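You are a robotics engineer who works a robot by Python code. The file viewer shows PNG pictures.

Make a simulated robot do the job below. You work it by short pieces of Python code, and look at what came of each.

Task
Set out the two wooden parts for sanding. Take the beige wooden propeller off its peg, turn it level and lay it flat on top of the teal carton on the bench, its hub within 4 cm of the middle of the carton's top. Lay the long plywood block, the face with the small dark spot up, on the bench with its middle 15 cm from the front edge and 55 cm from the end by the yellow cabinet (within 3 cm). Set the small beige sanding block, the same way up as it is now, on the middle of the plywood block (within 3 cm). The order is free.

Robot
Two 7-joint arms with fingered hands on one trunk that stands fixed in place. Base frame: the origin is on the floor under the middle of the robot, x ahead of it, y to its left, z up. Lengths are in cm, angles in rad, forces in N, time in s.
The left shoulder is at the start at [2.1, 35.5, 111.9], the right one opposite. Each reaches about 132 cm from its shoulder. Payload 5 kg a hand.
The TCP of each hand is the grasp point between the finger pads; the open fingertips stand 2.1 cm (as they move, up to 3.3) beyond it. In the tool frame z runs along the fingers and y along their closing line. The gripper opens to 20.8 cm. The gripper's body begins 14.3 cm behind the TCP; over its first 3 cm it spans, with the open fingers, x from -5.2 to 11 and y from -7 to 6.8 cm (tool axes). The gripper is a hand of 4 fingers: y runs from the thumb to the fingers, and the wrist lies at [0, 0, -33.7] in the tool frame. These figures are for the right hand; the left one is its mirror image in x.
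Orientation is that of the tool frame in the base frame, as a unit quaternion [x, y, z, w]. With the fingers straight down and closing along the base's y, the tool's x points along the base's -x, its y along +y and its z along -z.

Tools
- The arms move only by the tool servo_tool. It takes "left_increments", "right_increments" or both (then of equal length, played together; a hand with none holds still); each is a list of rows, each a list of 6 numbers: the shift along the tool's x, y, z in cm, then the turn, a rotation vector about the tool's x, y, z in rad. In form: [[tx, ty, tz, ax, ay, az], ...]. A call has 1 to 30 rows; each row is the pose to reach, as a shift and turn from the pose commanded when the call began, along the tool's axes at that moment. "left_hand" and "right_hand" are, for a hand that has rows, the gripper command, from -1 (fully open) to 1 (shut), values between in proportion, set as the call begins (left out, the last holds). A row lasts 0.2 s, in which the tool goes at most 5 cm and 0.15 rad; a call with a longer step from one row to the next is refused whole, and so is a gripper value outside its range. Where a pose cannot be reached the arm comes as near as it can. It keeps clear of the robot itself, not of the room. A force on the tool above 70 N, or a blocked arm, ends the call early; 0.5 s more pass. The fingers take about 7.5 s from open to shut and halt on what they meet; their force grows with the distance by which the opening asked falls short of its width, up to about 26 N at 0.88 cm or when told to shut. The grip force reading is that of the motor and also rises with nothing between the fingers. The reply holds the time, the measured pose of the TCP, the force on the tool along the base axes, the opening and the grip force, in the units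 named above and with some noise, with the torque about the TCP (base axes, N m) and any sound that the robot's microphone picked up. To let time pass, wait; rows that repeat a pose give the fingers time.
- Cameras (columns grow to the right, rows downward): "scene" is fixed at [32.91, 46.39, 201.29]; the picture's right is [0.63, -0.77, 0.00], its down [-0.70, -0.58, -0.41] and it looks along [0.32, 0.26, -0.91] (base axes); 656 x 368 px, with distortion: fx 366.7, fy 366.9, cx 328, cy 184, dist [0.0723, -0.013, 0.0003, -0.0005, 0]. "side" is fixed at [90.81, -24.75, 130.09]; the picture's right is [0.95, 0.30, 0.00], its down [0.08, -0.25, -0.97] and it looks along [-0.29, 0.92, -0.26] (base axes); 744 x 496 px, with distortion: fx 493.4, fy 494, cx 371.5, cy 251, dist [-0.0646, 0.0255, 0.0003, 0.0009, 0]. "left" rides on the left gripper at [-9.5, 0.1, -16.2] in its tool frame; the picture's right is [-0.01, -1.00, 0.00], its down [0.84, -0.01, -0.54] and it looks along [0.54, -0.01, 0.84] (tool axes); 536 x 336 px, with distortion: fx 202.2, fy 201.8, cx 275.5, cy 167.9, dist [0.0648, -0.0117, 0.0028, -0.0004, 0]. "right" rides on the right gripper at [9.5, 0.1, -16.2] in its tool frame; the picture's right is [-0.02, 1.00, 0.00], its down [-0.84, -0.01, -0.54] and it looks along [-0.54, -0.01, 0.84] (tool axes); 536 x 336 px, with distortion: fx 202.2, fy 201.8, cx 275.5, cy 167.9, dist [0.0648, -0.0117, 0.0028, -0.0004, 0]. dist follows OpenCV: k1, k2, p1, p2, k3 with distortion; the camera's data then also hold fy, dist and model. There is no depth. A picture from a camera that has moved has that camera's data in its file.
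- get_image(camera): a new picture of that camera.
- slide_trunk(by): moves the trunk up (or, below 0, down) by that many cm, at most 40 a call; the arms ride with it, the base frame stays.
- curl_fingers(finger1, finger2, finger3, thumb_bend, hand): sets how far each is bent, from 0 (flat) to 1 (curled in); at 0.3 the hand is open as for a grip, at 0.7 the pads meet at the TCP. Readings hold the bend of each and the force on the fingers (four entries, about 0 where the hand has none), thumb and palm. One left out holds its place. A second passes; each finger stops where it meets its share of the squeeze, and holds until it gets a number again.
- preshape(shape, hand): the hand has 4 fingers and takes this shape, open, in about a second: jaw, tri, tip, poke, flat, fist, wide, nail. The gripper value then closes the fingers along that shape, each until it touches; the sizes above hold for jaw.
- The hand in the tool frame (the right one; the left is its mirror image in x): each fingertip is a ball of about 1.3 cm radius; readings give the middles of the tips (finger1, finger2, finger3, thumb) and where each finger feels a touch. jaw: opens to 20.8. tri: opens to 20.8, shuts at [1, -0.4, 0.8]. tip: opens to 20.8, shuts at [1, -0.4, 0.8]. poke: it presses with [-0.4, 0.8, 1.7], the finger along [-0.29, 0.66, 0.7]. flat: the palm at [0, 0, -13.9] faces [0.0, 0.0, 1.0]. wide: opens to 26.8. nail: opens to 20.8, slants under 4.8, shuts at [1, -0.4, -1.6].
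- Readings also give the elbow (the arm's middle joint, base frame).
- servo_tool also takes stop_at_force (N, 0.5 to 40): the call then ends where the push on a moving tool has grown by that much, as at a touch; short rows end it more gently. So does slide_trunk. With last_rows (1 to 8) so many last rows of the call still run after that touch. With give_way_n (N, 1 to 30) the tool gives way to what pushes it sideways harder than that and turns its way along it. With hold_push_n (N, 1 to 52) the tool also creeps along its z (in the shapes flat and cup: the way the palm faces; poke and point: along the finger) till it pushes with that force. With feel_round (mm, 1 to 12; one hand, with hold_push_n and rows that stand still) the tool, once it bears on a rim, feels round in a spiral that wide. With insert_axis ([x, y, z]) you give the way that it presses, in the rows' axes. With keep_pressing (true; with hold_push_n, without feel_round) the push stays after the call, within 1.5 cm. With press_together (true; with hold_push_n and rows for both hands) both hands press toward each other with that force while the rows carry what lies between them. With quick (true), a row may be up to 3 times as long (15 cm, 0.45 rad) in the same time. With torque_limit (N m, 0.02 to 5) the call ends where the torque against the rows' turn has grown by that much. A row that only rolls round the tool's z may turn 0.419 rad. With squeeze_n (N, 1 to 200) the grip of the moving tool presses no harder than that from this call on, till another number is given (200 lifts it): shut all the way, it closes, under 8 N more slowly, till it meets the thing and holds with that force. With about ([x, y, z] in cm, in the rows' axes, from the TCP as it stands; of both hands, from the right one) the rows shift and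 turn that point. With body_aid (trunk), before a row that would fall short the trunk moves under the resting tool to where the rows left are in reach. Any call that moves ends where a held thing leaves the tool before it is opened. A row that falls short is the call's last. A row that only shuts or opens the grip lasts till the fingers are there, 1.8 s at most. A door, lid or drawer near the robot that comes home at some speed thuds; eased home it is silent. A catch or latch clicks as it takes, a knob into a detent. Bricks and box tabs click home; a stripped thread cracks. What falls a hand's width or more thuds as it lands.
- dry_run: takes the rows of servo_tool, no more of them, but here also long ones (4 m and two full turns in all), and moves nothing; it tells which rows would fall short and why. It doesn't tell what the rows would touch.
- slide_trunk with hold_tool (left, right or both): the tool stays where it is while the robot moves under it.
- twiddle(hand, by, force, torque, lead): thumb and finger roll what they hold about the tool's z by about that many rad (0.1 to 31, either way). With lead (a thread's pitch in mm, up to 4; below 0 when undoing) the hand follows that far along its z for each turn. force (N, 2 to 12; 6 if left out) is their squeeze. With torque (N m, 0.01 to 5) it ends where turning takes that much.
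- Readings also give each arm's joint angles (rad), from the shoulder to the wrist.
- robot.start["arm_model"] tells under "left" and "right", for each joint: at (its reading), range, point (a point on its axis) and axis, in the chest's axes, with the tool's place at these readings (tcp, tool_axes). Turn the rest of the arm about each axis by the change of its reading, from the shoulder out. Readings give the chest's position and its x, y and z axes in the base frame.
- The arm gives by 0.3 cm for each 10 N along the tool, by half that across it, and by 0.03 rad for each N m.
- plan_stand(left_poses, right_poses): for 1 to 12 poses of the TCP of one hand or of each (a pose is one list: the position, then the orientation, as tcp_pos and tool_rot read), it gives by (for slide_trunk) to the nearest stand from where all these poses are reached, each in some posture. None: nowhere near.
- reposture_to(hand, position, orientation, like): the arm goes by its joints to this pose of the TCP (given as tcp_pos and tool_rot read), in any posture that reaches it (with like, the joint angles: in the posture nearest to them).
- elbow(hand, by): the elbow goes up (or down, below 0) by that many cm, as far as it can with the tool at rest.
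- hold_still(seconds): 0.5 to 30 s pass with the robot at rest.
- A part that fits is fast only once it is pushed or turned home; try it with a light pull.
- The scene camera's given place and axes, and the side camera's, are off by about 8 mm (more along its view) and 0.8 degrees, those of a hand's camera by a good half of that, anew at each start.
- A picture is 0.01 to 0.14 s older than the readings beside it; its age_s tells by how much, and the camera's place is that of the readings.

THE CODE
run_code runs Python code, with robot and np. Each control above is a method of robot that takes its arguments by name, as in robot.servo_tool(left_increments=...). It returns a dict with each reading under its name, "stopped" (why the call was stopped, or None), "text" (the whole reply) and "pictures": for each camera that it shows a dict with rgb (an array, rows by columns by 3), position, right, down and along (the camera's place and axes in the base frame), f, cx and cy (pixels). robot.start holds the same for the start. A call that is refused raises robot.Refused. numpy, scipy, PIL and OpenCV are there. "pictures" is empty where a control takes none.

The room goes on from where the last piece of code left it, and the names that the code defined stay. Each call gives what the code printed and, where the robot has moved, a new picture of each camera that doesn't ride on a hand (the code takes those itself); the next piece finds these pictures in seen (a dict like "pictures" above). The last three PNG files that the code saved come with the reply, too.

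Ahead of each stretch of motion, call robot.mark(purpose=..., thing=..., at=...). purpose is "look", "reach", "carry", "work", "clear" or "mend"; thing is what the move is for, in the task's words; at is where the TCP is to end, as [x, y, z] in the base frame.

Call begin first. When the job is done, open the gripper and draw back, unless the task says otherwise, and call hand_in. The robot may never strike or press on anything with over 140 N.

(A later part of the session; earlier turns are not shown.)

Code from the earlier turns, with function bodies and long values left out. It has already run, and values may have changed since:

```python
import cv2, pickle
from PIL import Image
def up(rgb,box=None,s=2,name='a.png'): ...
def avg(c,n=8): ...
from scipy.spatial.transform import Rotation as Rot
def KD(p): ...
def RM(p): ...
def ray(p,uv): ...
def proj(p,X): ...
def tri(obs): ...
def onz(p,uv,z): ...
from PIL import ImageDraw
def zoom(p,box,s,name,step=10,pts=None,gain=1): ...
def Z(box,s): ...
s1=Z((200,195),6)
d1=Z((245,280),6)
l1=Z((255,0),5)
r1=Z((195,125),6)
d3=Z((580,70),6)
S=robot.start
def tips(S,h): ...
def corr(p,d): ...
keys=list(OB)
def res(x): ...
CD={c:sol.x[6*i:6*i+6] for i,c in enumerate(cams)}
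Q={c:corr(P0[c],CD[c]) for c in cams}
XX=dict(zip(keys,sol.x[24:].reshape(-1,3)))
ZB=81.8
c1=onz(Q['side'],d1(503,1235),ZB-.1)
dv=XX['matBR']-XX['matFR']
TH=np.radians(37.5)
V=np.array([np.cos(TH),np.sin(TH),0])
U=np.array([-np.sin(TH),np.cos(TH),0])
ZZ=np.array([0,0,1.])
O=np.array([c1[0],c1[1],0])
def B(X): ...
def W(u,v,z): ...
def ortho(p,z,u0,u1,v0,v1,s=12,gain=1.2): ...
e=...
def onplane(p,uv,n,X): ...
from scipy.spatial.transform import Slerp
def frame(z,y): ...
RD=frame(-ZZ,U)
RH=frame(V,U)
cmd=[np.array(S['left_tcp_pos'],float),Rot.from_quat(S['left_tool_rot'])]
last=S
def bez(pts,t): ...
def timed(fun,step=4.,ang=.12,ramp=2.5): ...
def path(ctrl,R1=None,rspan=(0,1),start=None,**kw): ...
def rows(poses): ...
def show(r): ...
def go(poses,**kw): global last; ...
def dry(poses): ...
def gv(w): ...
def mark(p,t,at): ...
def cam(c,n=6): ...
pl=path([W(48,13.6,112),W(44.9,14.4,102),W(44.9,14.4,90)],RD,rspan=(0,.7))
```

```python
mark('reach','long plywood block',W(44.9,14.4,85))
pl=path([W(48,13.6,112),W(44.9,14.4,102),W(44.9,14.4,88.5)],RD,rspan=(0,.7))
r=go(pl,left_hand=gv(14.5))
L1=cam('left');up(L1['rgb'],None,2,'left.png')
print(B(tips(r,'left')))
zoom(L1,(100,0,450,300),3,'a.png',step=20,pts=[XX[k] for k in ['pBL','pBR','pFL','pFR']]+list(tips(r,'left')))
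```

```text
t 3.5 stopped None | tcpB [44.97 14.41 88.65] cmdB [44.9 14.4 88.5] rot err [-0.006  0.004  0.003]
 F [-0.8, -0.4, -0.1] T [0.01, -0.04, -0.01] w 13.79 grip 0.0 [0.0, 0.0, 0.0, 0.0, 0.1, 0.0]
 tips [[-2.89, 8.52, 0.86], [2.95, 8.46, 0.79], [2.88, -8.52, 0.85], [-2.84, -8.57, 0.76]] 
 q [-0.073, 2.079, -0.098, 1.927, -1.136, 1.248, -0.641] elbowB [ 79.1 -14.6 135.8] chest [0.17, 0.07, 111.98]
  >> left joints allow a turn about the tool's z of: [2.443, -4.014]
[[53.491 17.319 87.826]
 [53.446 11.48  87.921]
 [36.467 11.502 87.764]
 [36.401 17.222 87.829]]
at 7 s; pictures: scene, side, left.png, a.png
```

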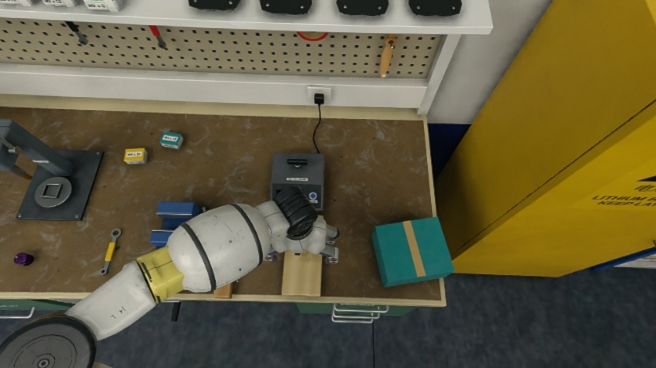

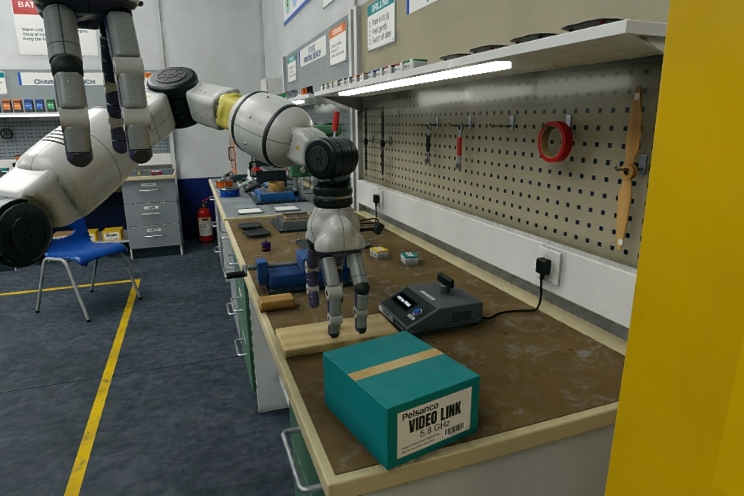

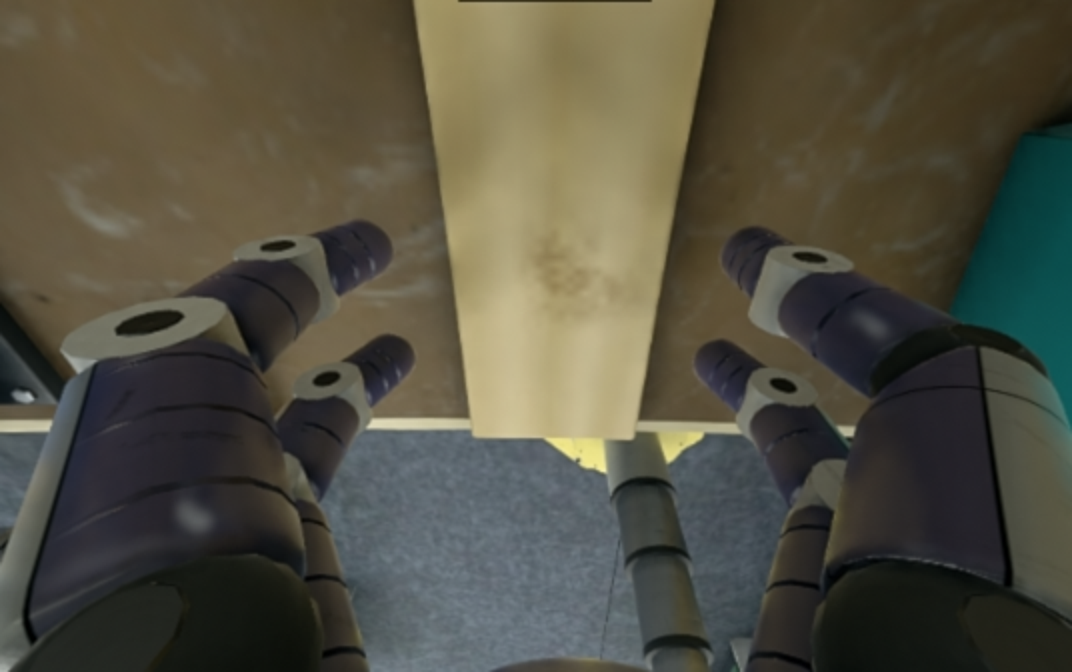

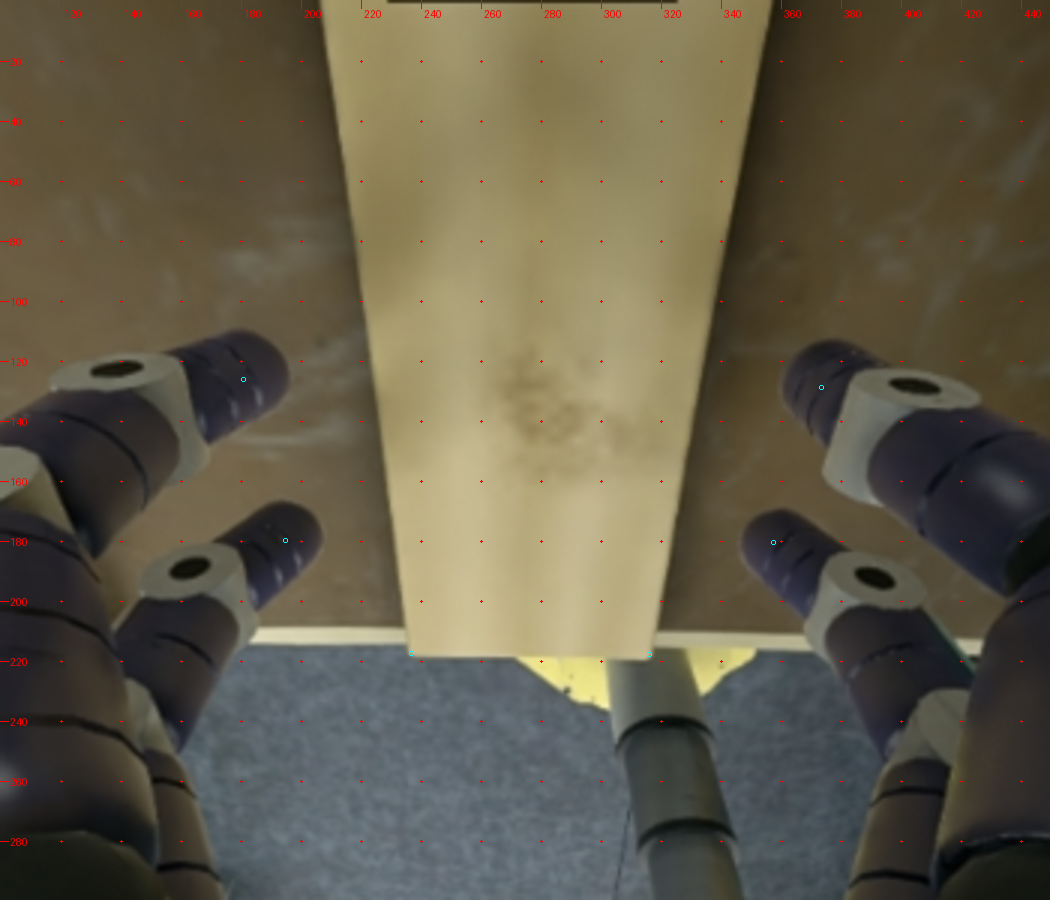

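```python
r=go(path([W(44.9,14.4,84.0)],step=.5,ramp=1),stop_at_force=4)
if r['stopped']:
    tgt=W(44.9,14.4,r['left_tcp_pos'][2]+.15)
else: tgt=cmd[0]
if tgt[2]<84.6:
    r=go([(tgt,RD)],left_hand=1)
print(B(tips(r,'left')))
L2=cam('left');up(L2['rgb'],None,2,'left.png')
zoom(cam('side'),(260,280,420,380),8,'a.png')
```

```text
t 12.1 stopped stopped in row 10 (left hand): the force on the tool changed by as much as was asked; the commanded pose now lies on the row's line, as far along as the tool got | tcpB [44.94 14.24 84.25] cmdB [44.94 14.24 84.25] rot err [0. 0. 0.]
 F [0.2, 0.2, 0.4] T [-0.01, -0.01, -0.01] w 13.8 grip 0.2 [0.1, 0.0, 0.8, 0.1, 0.0, 0.1]
 tips [[-3.01, 8.65, 0.86], [2.95, 8.46, 0.79], [2.88, -8.52, 0.85], [-2.84, -8.57, 0.76]] 
 q [-0.119, 2.047, -0.112, 1.948, -1.192, 1.19, -0.613] elbowB [ 79.  -13.5 134.2] chest [0.17, 0.06, 111.97]
  >> left_touch: [-, -, [2.58, -9.0, 2.27], -]
  >> left joints allow a turn about the tool's z of: [2.443, -4.014]
  >> stopped in row 10 (left hand): the force on the tool changed by as much as was asked; the commanded pose now lies on the row's line, as far along as the tool got
t 13.1 stopped None | tcpB [44.88 14.37 84.48] cmdB [44.9 14.4 84.4] rot err [ 0.    -0.006 -0.007]
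 F [0.3, 0.9, 0.3] T [0.01, -0.02, -0.02] w 13.3 grip 0.0 [0.1, 0.0, 0.0, 0.1, 0.0, 0.1]
 tips [[-2.88, 7.76, 0.83], [2.88, 7.91, 0.8], [2.94, -7.79, 0.83], [-2.85, -7.73, 0.94]] 
 q [-0.112, 2.051, -0.117, 1.953, -1.197, 1.185, -0.6] elbowB [ 78.9 -13.7 134.4] chest [0.18, 0.07, 111.97]
  >> left joints allow a turn about the tool's z of: [2.443, -4.014]
[[52.657 17.201 83.668]
 [52.765 11.44  83.661]
 [37.065 11.495 83.632]
 [37.167 17.285 83.558]]
at 14 s; pictures: scene, side, left.png, a.png
```

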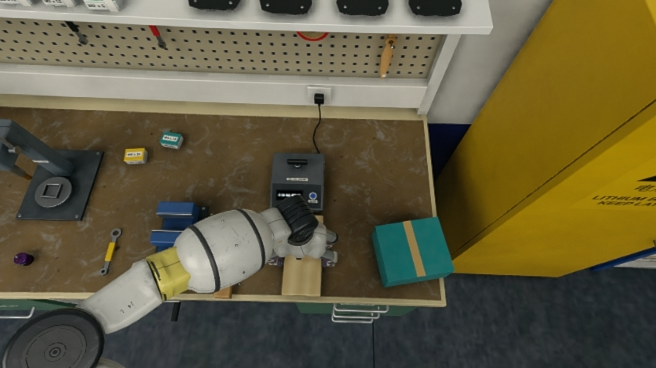

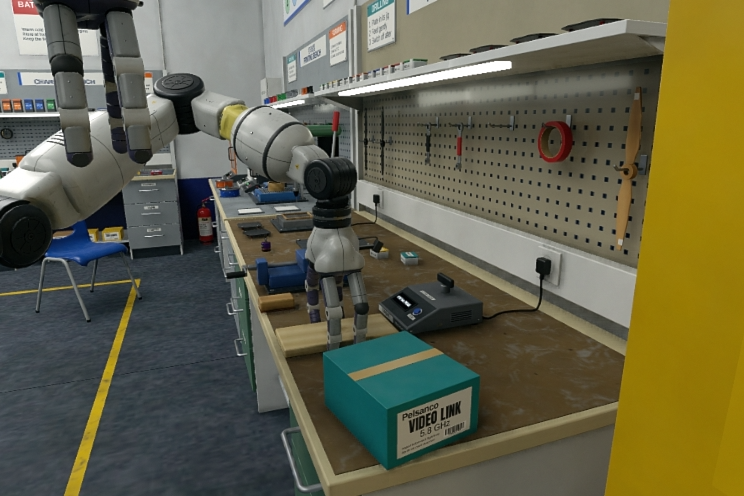

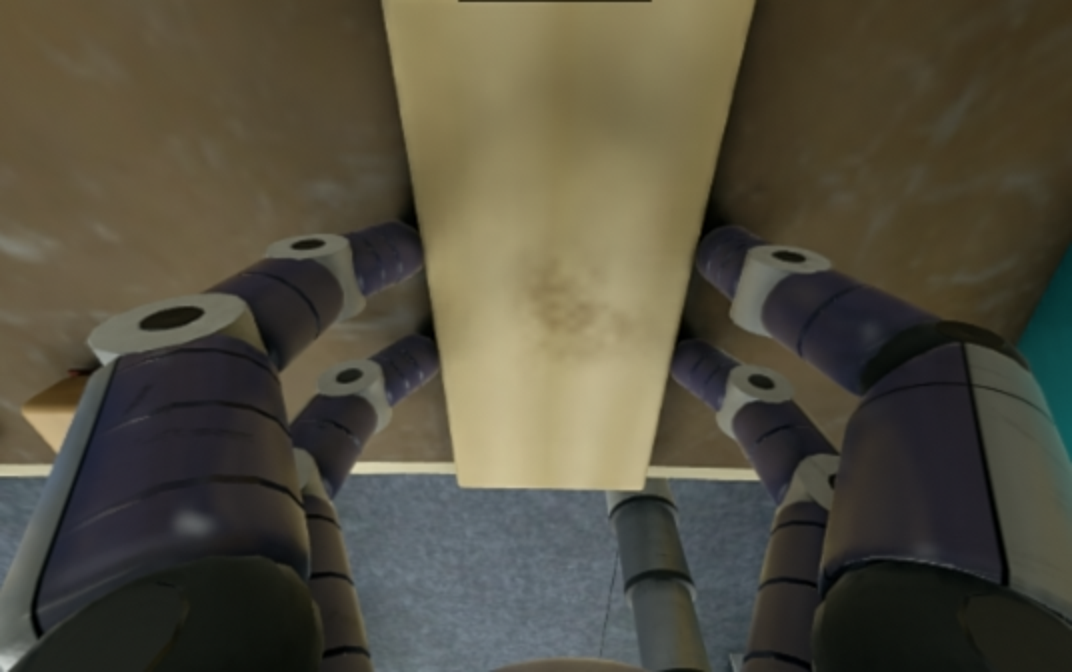

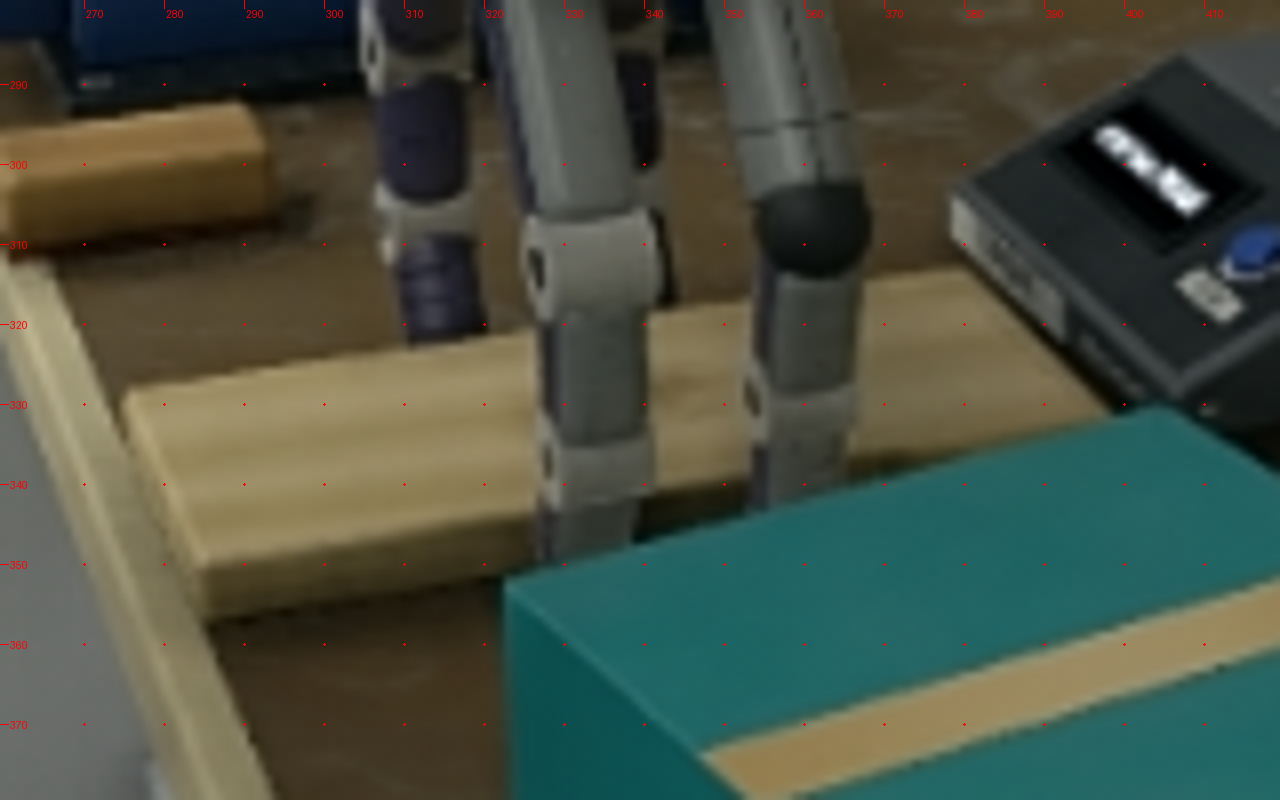

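```python
r=go([(W(44.9,14.4,84.3),RD)]*2,left_hand=1)
print(B(tips(r,'left')))
```

```text
t 14.3 stopped None | tcpB [44.88 14.32 84.4 ] cmdB [44.9 14.4 84.3] rot err [-0.002 -0.007 -0.007]
 F [-1.6, -0.3, 2.1] T [0.07, 0.04, -0.01] w 11.37 grip 25.9 [22.8, 22.2, 22.6, 0.0, 22.0, 0.0]
 tips [[-2.93, 6.81, 0.78], [2.96, 6.94, 0.75], [2.97, -6.99, 0.81], [-2.92, -7.08, 0.82]] 
 q [-0.115, 2.051, -0.115, 1.951, -1.197, 1.185, -0.602] elbowB [ 78.9 -13.7 134.4] chest [0.17, 0.07, 111.98]
  >> left_touch: [[-2.93, 5.92, 0.75], [3.03, 5.85, 0.85], [2.82, -6.1, 0.84], [-3.09, -6.09, 0.8]]
  >> left joints allow a turn about the tool's z of: [2.443, -4.014]
[[51.71  17.208 83.653]
 [51.796 11.317 83.642]
 [37.867 11.41  83.557]
 [37.82  17.3   83.587]]
at 14 s; pictures: scene, side
```

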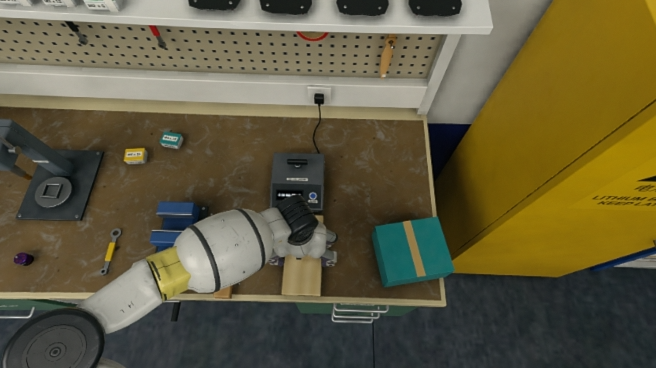

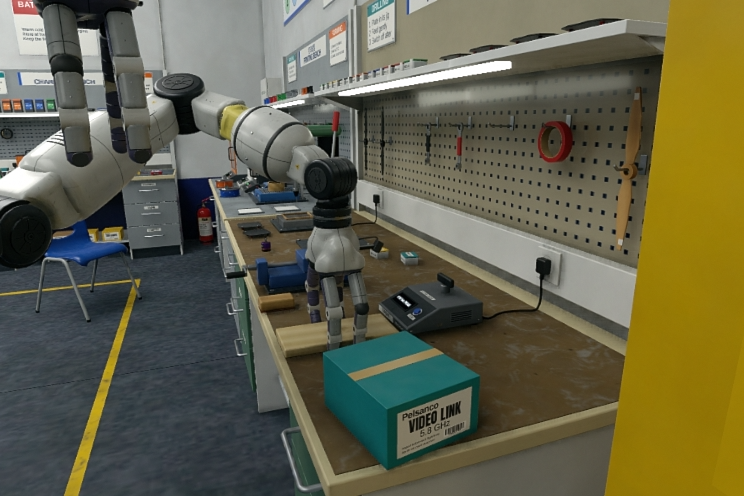

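```python
mark('carry','long plywood block',W(55.1,14.85,84.3))
r=go(path([W(44.9,14.4,87.6),W(55.1,14.85,87.9),W(55.1,14.85,85.0)],step=1.6,ramp=2))
if not r['stopped'] and r['left_gripper_width']>11:
    r=go(path([W(55.1,14.85,84.25)],step=.25,ramp=0),stop_at_force=5)
L2=cam('left');up(L2['rgb'],None,2,'left.png')
zoom(cam('side'),(245,270,420,370),8,'a.png')
```

```text
t 16.8 stopped None | tcpB [55.41 15.04 84.93] cmdB [55.1  14.85 85.  ] rot err [-0.001 -0.003 -0.005]
 F [0.8, 0.0, -3.3] T [0.01, 0.01, -0.01] w 11.37 grip 26.0 [23.5, 22.8, 23.4, 0.0, 22.9, 0.0]
 tips [[-2.93, 6.81, 0.78], [2.96, 6.94, 0.75], [2.97, -6.99, 0.81], [-2.88, -6.98, 0.79]] 
 q [0.195, 2.044, -0.454, 1.92, -1.194, 1.208, -0.785] elbowB [ 83.9 -19.2 133.9] chest [0.18, 0.07, 111.97]
  >> left_touch: [[-2.94, 5.94, 0.77], [3.0, 5.93, 0.86], [2.88, -6.12, 0.83], [-2.98, -6.06, 0.79]]
  >> left joints allow a turn about the tool's z of: [2.269, -4.189]
t 18.2 stopped stopped in row 3 (left hand): the force on the tool changed by as much as was asked; the commanded pose now lies on the row's line, as far along as the tool got | tcpB [55.16 14.94 84.33] cmdB [55.16 14.94 84.33] rot err [0. 0. 0.]
 F [-0.7, -0.5, -2.0] T [0.04, -0.04, 0.02] w 11.36 grip 26.3 [23.6, 23.0, 23.7, 0.0, 23.1, 0.0]
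 tips [[-2.93, 6.81, 0.78], [2.96, 6.94, 0.75], [2.97, -6.99, 0.81], [-2.88, -6.98, 0.79]] 
 q [0.19, 2.04, -0.456, 1.925, -1.203, 1.201, -0.778] elbowB [ 84.  -19.  133.8] chest [0.19, 0.08, 111.97]
  >> left_touch: [[-2.92, 5.86, 0.85], [2.99, 5.86, 0.83], [2.9, -6.07, 0.7], [-2.95, -6.08, 0.76]]
  >> left joints allow a turn about the tool's z of: [2.269, -4.189]
  >> stopped in row 3 (left hand): the force on the tool changed by as much as was asked; the commanded pose now lies on the row's line, as far along as the tool got
at 18 s; pictures: scene, side, left.png, a.png
```

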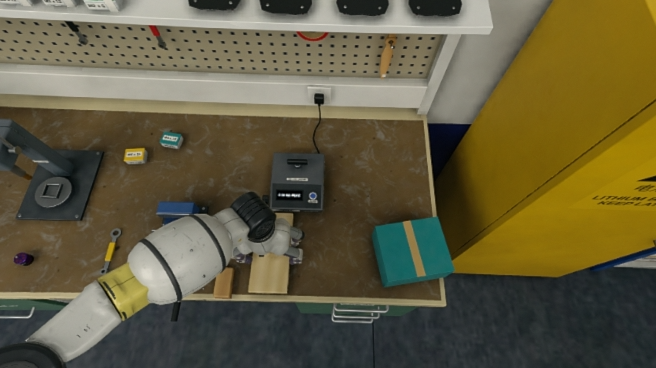

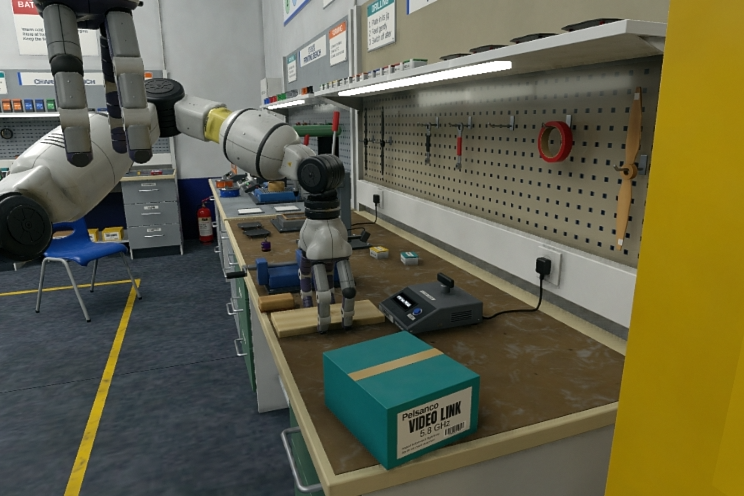

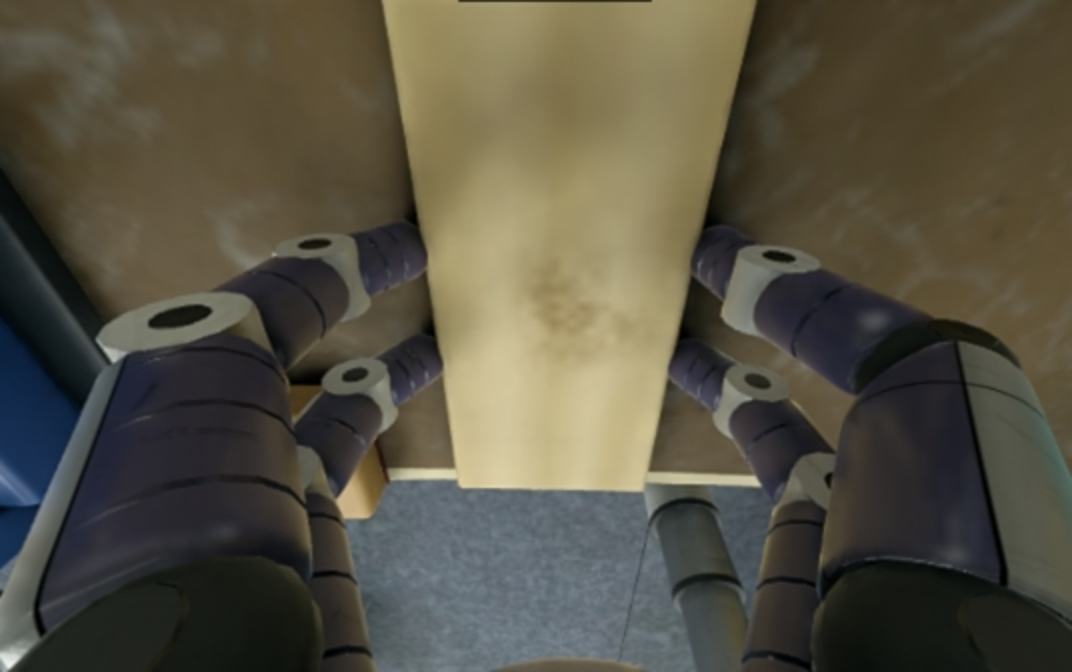

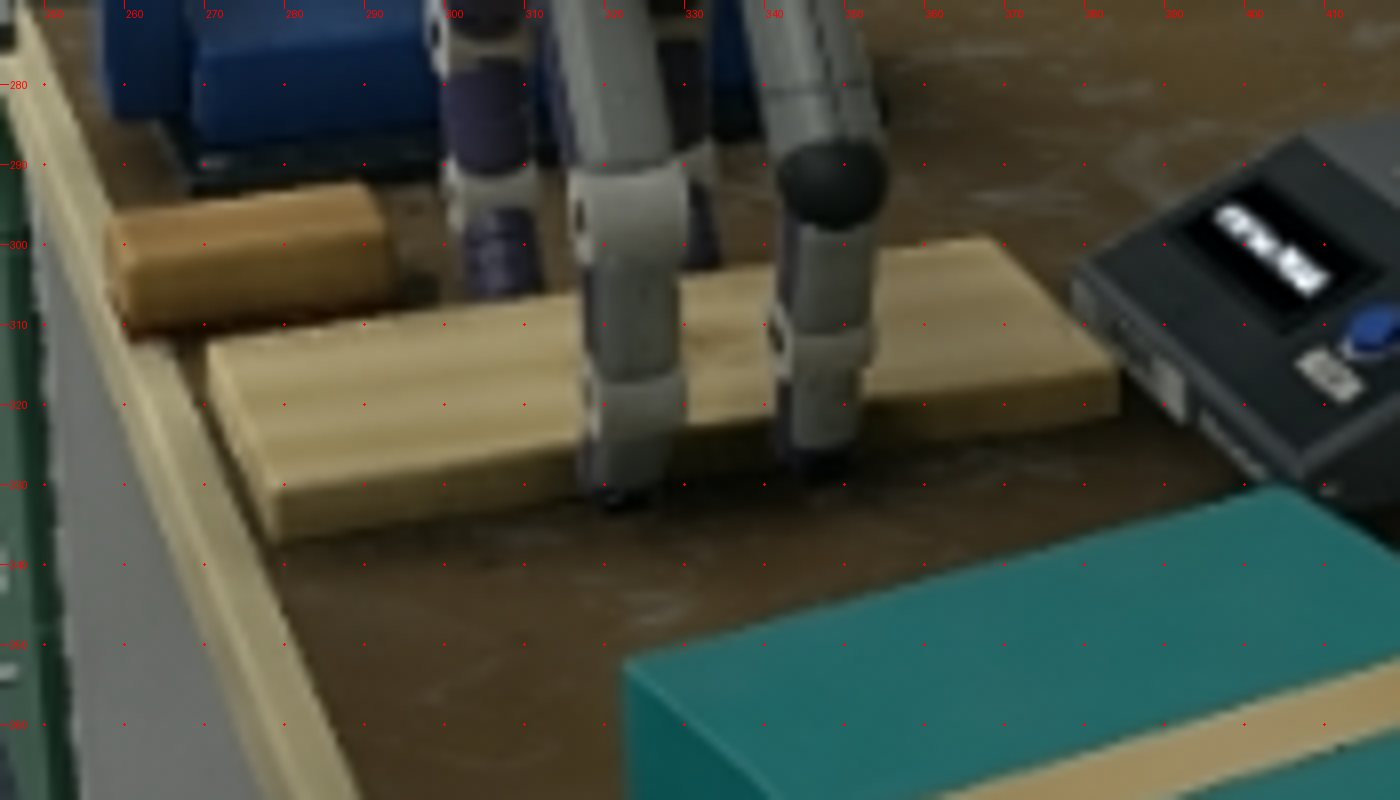

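```python
mark('clear','long plywood block',W(55.1,14.9,87.2))
r=go([(W(55.14,14.92,84.36),cmd[1])]*3+[(W(55.14,14.92,z),cmd[1]) for z in (84.7,85.7,87.2)],left_hand=gv(13.0))
mark('reach','small beige sanding block',W(68.85,4.75,84.45))
r=go(path([W(55.14,14.9,91.5),W(68.85,4.75,94),W(68.85,4.75,88.5)],RD,step=2.4,ramp=2),left_hand=gv(7.2))
L3=cam('left');up(L3['rgb'],None,2,'left.png')
ortho(L3,84.8,55,85,-6,20,30).save('a.png')
```

```text
t 20.5 stopped None | tcpB [55.05 14.8  87.43] cmdB [55.14 14.92 87.2 ] rot err [ 0.    -0.     0.002]
 F [-0.4, 0.9, 0.1] T [-0.05, 0.06, -0.01] w 13.12 grip 0.2 [0.1, 0.0, 0.1, 0.0, 0.0, 0.0]
 tips [[-2.85, 7.8, 0.94], [2.85, 7.79, 0.95], [2.91, -7.83, 0.88], [-2.89, -7.83, 0.78]] 
 q [0.211, 2.061, -0.431, 1.915, -1.169, 1.241, -0.791] elbowB [ 84.1 -20.  135. ] chest [0.18, 0.08, 111.97]
  >> left joints allow a turn about the tool's z of: [2.269, -4.189]
t 23.4 stopped None | tcpB [69.01  4.68 88.69] cmdB [68.85  4.75 88.5 ] rot err [-0.001 -0.003  0.007]
 F [0.8, 0.9, 0.3] T [-0.03, 0.06, -0.06] w 7.24 grip 0.1 [0.1, 0.1, 0.1, 0.0, 0.0, 0.1]
 tips [[-2.87, 4.8, 0.82], [2.87, 4.88, 0.83], [2.94, -4.84, 0.81], [-2.89, -4.85, 0.8]] 
 q [0.602, 2.297, -0.92, 2.065, -1.107, 1.166, -1.042] elbowB [ 88.7 -35.  139.6] chest [0.18, 0.06, 111.96]
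  >> left joints allow a turn about the tool's z of: [2.094, -4.363]
at 23 s; pictures: scene, side, left.png, a.png
```

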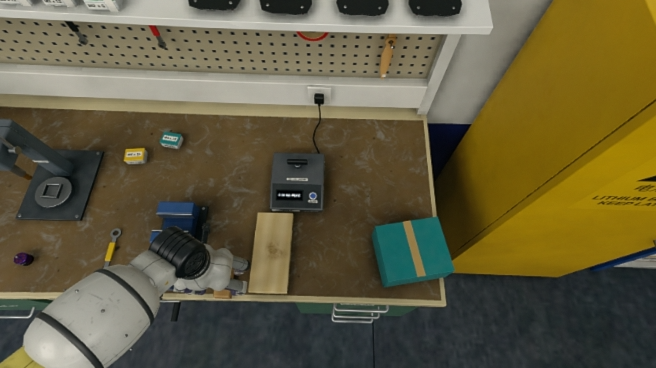

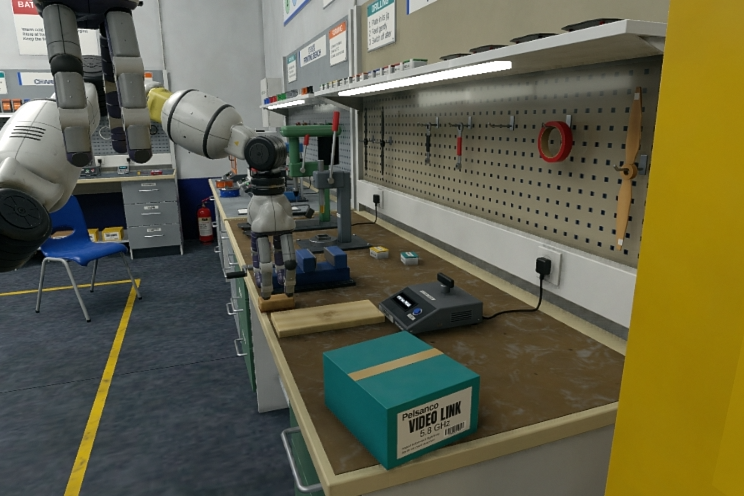

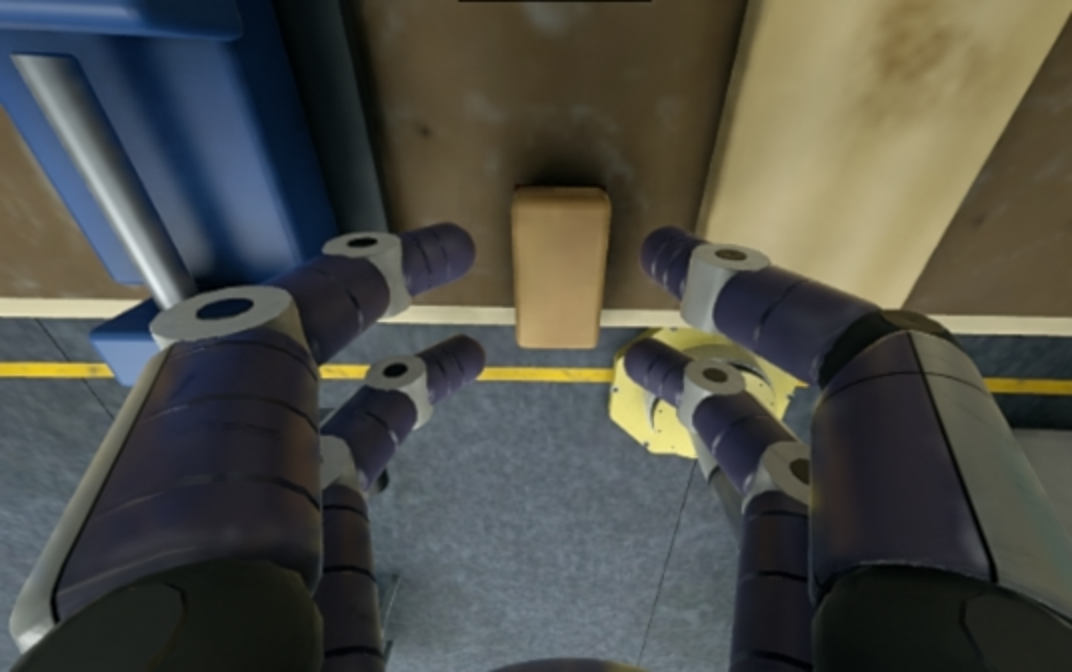

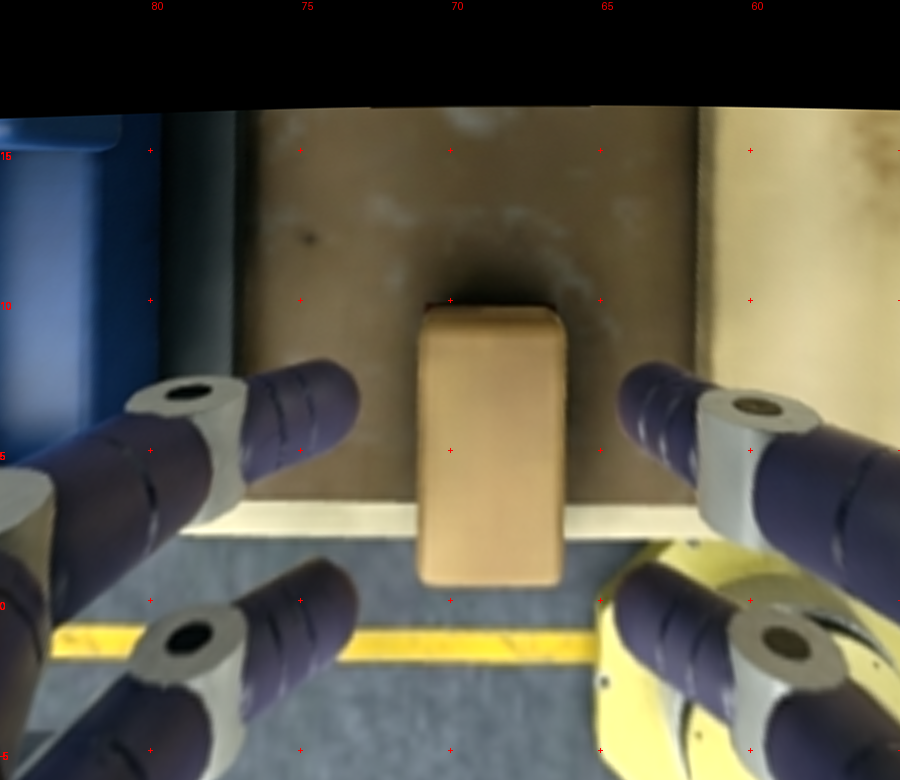

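```python
SC1=cam('scene'); ortho(SC1,83.7,-5,75,-5,40,18).save('a.png')
mark('reach','small beige sanding block',W(68.7,4.8,84.5))
r=go(path([W(68.7,4.8,84.5)],step=1.2,ramp=2),left_hand=gv(6.4))
r=go([tuple(cmd)]*4,left_hand=1,squeeze_n=15)
L2=cam('left');up(L2['rgb'],None,2,'left.png')
```

```text
t 24.9 stopped None | tcpB [68.8   4.98 84.74] cmdB [68.7  4.8 84.5] rot err [-0.002 -0.001  0.007]
 F [-0.8, 0.4, -0.4] T [0.05, -0.01, -0.03] w 6.31 grip 0.0 [0.0, 0.0, 0.0, 0.1, 0.0, 0.0]
 tips [[-2.87, 4.35, 0.7], [2.96, 4.52, 0.89], [2.93, -4.46, 0.8], [-2.84, -4.48, 0.89]] 
 q [0.583, 2.26, -0.963, 2.075, -1.155, 1.105, -1.016] elbowB [ 88.5 -33.1 138.2] chest [0.18, 0.07, 111.96]
  >> left joints allow a turn about the tool's z of: [2.094, -4.363]
t 26.6 stopped None | tcpB [68.79  4.96 84.74] cmdB [68.7  4.8 84.5] rot err [-0.002 -0.001  0.007]
 F [0.6, -0.1, 0.2] T [-0.01, -0.02, -0.01] w 4.49 grip 15.0 [13.4, 13.4, 12.9, 0.0, 14.1, 0.0]
 tips [[-2.9, 3.61, 0.72], [2.93, 3.52, 0.73], [2.9, -3.47, 0.87], [-2.88, -3.32, 0.76]] 
 q [0.585, 2.26, -0.963, 2.077, -1.157, 1.105, -1.014] elbowB [ 88.6 -33.1 138.2] chest [0.18, 0.07, 111.96]
  >> left_mean force: [0.01, -0.08, 0.27]
  >> left_touch: [[-3.04, 2.6, 0.83], [2.87, 2.53, 0.77], [3.01, -2.61, 0.78], [-2.87, -2.35, 0.8]]
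  >> right_mean force: [0.21, -0.06, -0.03]
  >> left joints allow a turn about the tool's z of: [2.094, -4.363]
at 27 s; pictures: scene, side, a.png, left.png
```

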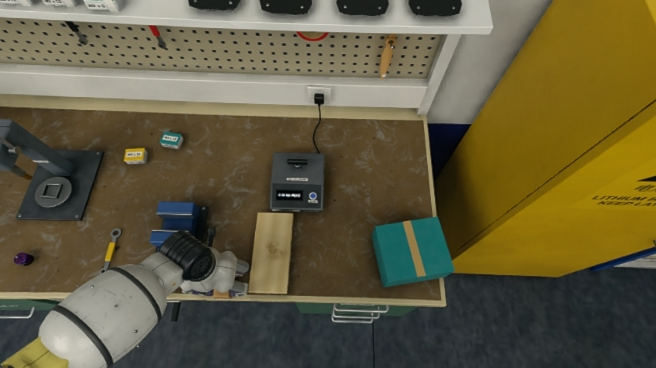

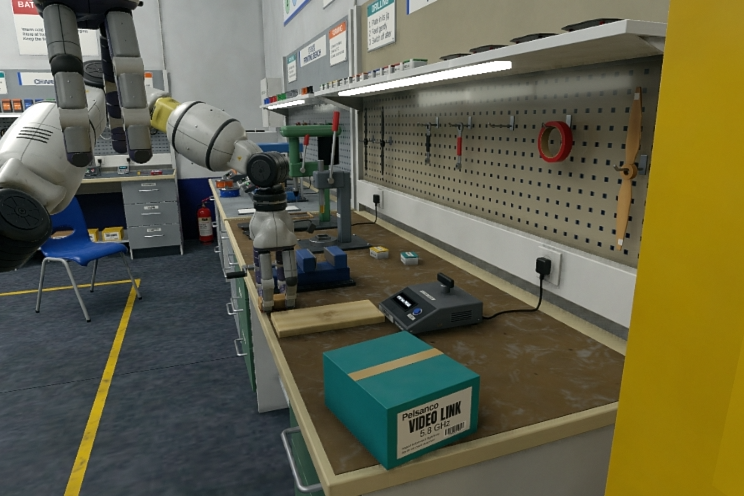

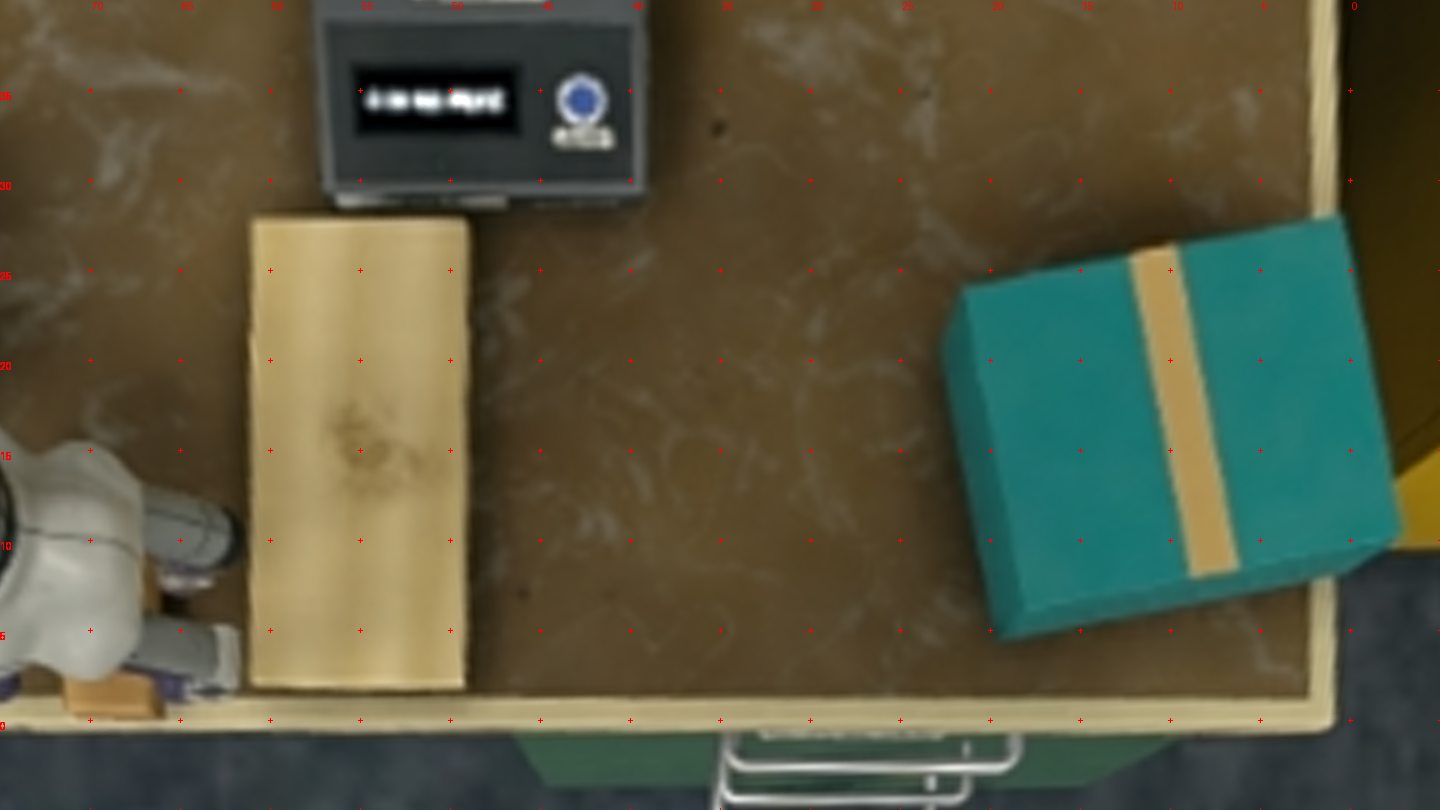

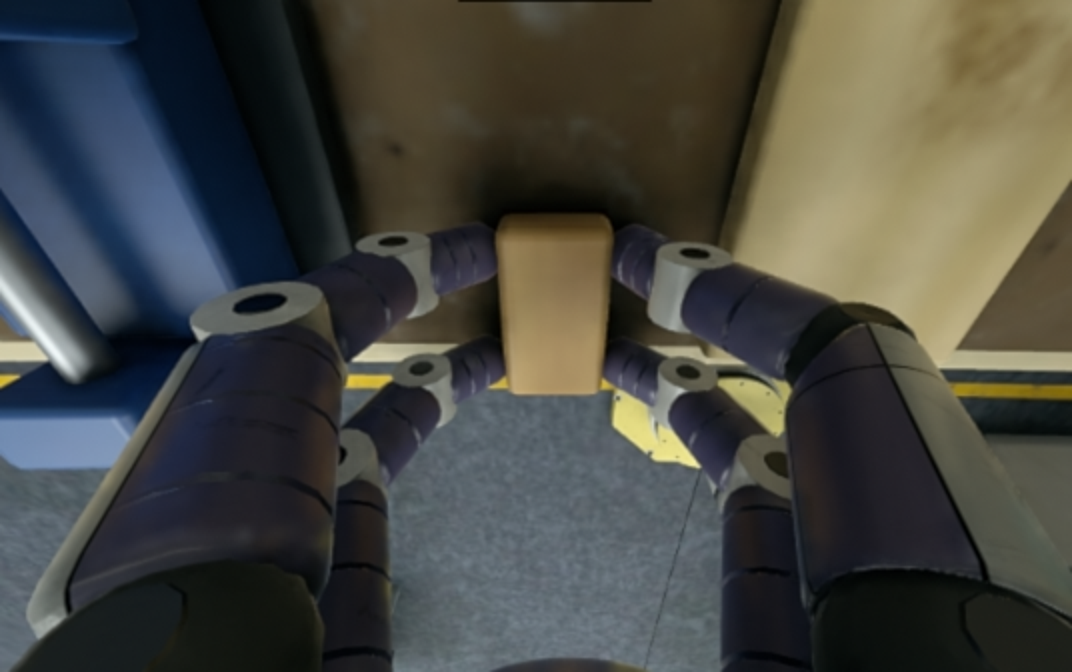

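```python
mark('carry','small beige sanding block',W(55.1,15.0,86.5))
r=go(path([W(68.7,4.8,92.5),W(55.1,15.0,92),W(55.1,15.0,87.2)],RD,step=2.4,ramp=2))
if not r['stopped'] and r['left_gripper_width']>4:
    r=go(path([W(55.1,15.0,86.1)],step=.25,ramp=0),stop_at_force=3)
L2=cam('left');up(L2['rgb'],None,2,'left.png')
zoom(cam('side'),(245,270,420,370),8,'a.png')
```

```text
t 29.3 stopped None | tcpB [55.18 14.97 87.59] cmdB [55.1 15.  87.2] rot err [-0.003  0.001  0.005]
 F [0.0, 0.2, -0.4] T [0.0, 0.02, -0.02] w 4.49 grip 15.1 [13.6, 13.4, 12.9, 0.0, 14.0, 0.0]
 tips [[-2.9, 3.61, 0.72], [2.93, 3.52, 0.73], [2.9, -3.47, 0.87], [-2.88, -3.32, 0.76]] 
 q [0.227, 2.04, -0.426, 1.906, -1.18, 1.272, -0.799] elbowB [ 84.5 -19.9 133.6] chest [0.18, 0.07, 111.94]
  >> left_touch: [[-2.96, 2.63, 0.87], [2.93, 2.52, 0.77], [3.01, -2.52, 0.79], [-2.86, -2.36, 0.8]]
  >> left joints allow a turn about the tool's z of: [2.269, -4.189]
t 30.8 stopped stopped in row 5 (left hand): the force on the tool changed by as much as was asked; the commanded pose now lies on the row's line, as far along as the tool got | tcpB [55.14 14.88 86.67] cmdB [55.14 14.88 86.67] rot err [0. 0. 0.]
 F [-0.4, -0.9, 1.1] T [0.0, -0.04, 0.0] w 4.52 grip 15.5 [14.0, 13.5, 12.9, 0.1, 14.7, 0.0]
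 tips [[-2.9, 3.61, 0.72], [2.93, 3.52, 0.73], [2.9, -3.47, 0.87], [-2.88, -3.32, 0.76]] 
 q [0.225, 2.033, -0.435, 1.913, -1.19, 1.257, -0.792] elbowB [ 84.4 -19.1 133.5] chest [0.18, 0.07, 111.94]
  >> left_touch: [[-2.95, 2.58, 0.78], [2.9, 2.46, 0.76], [3.05, -2.47, 0.77], [-2.84, -2.4, 0.79]]
  >> left joints allow a turn about the tool's z of: [2.269, -4.189]
  >> stopped in row 5 (left hand): the force on the tool changed by as much as was asked; the commanded pose now lies on the row's line, as far along as the tool got
at 31 s; pictures: scene, side, left.png, a.png
```

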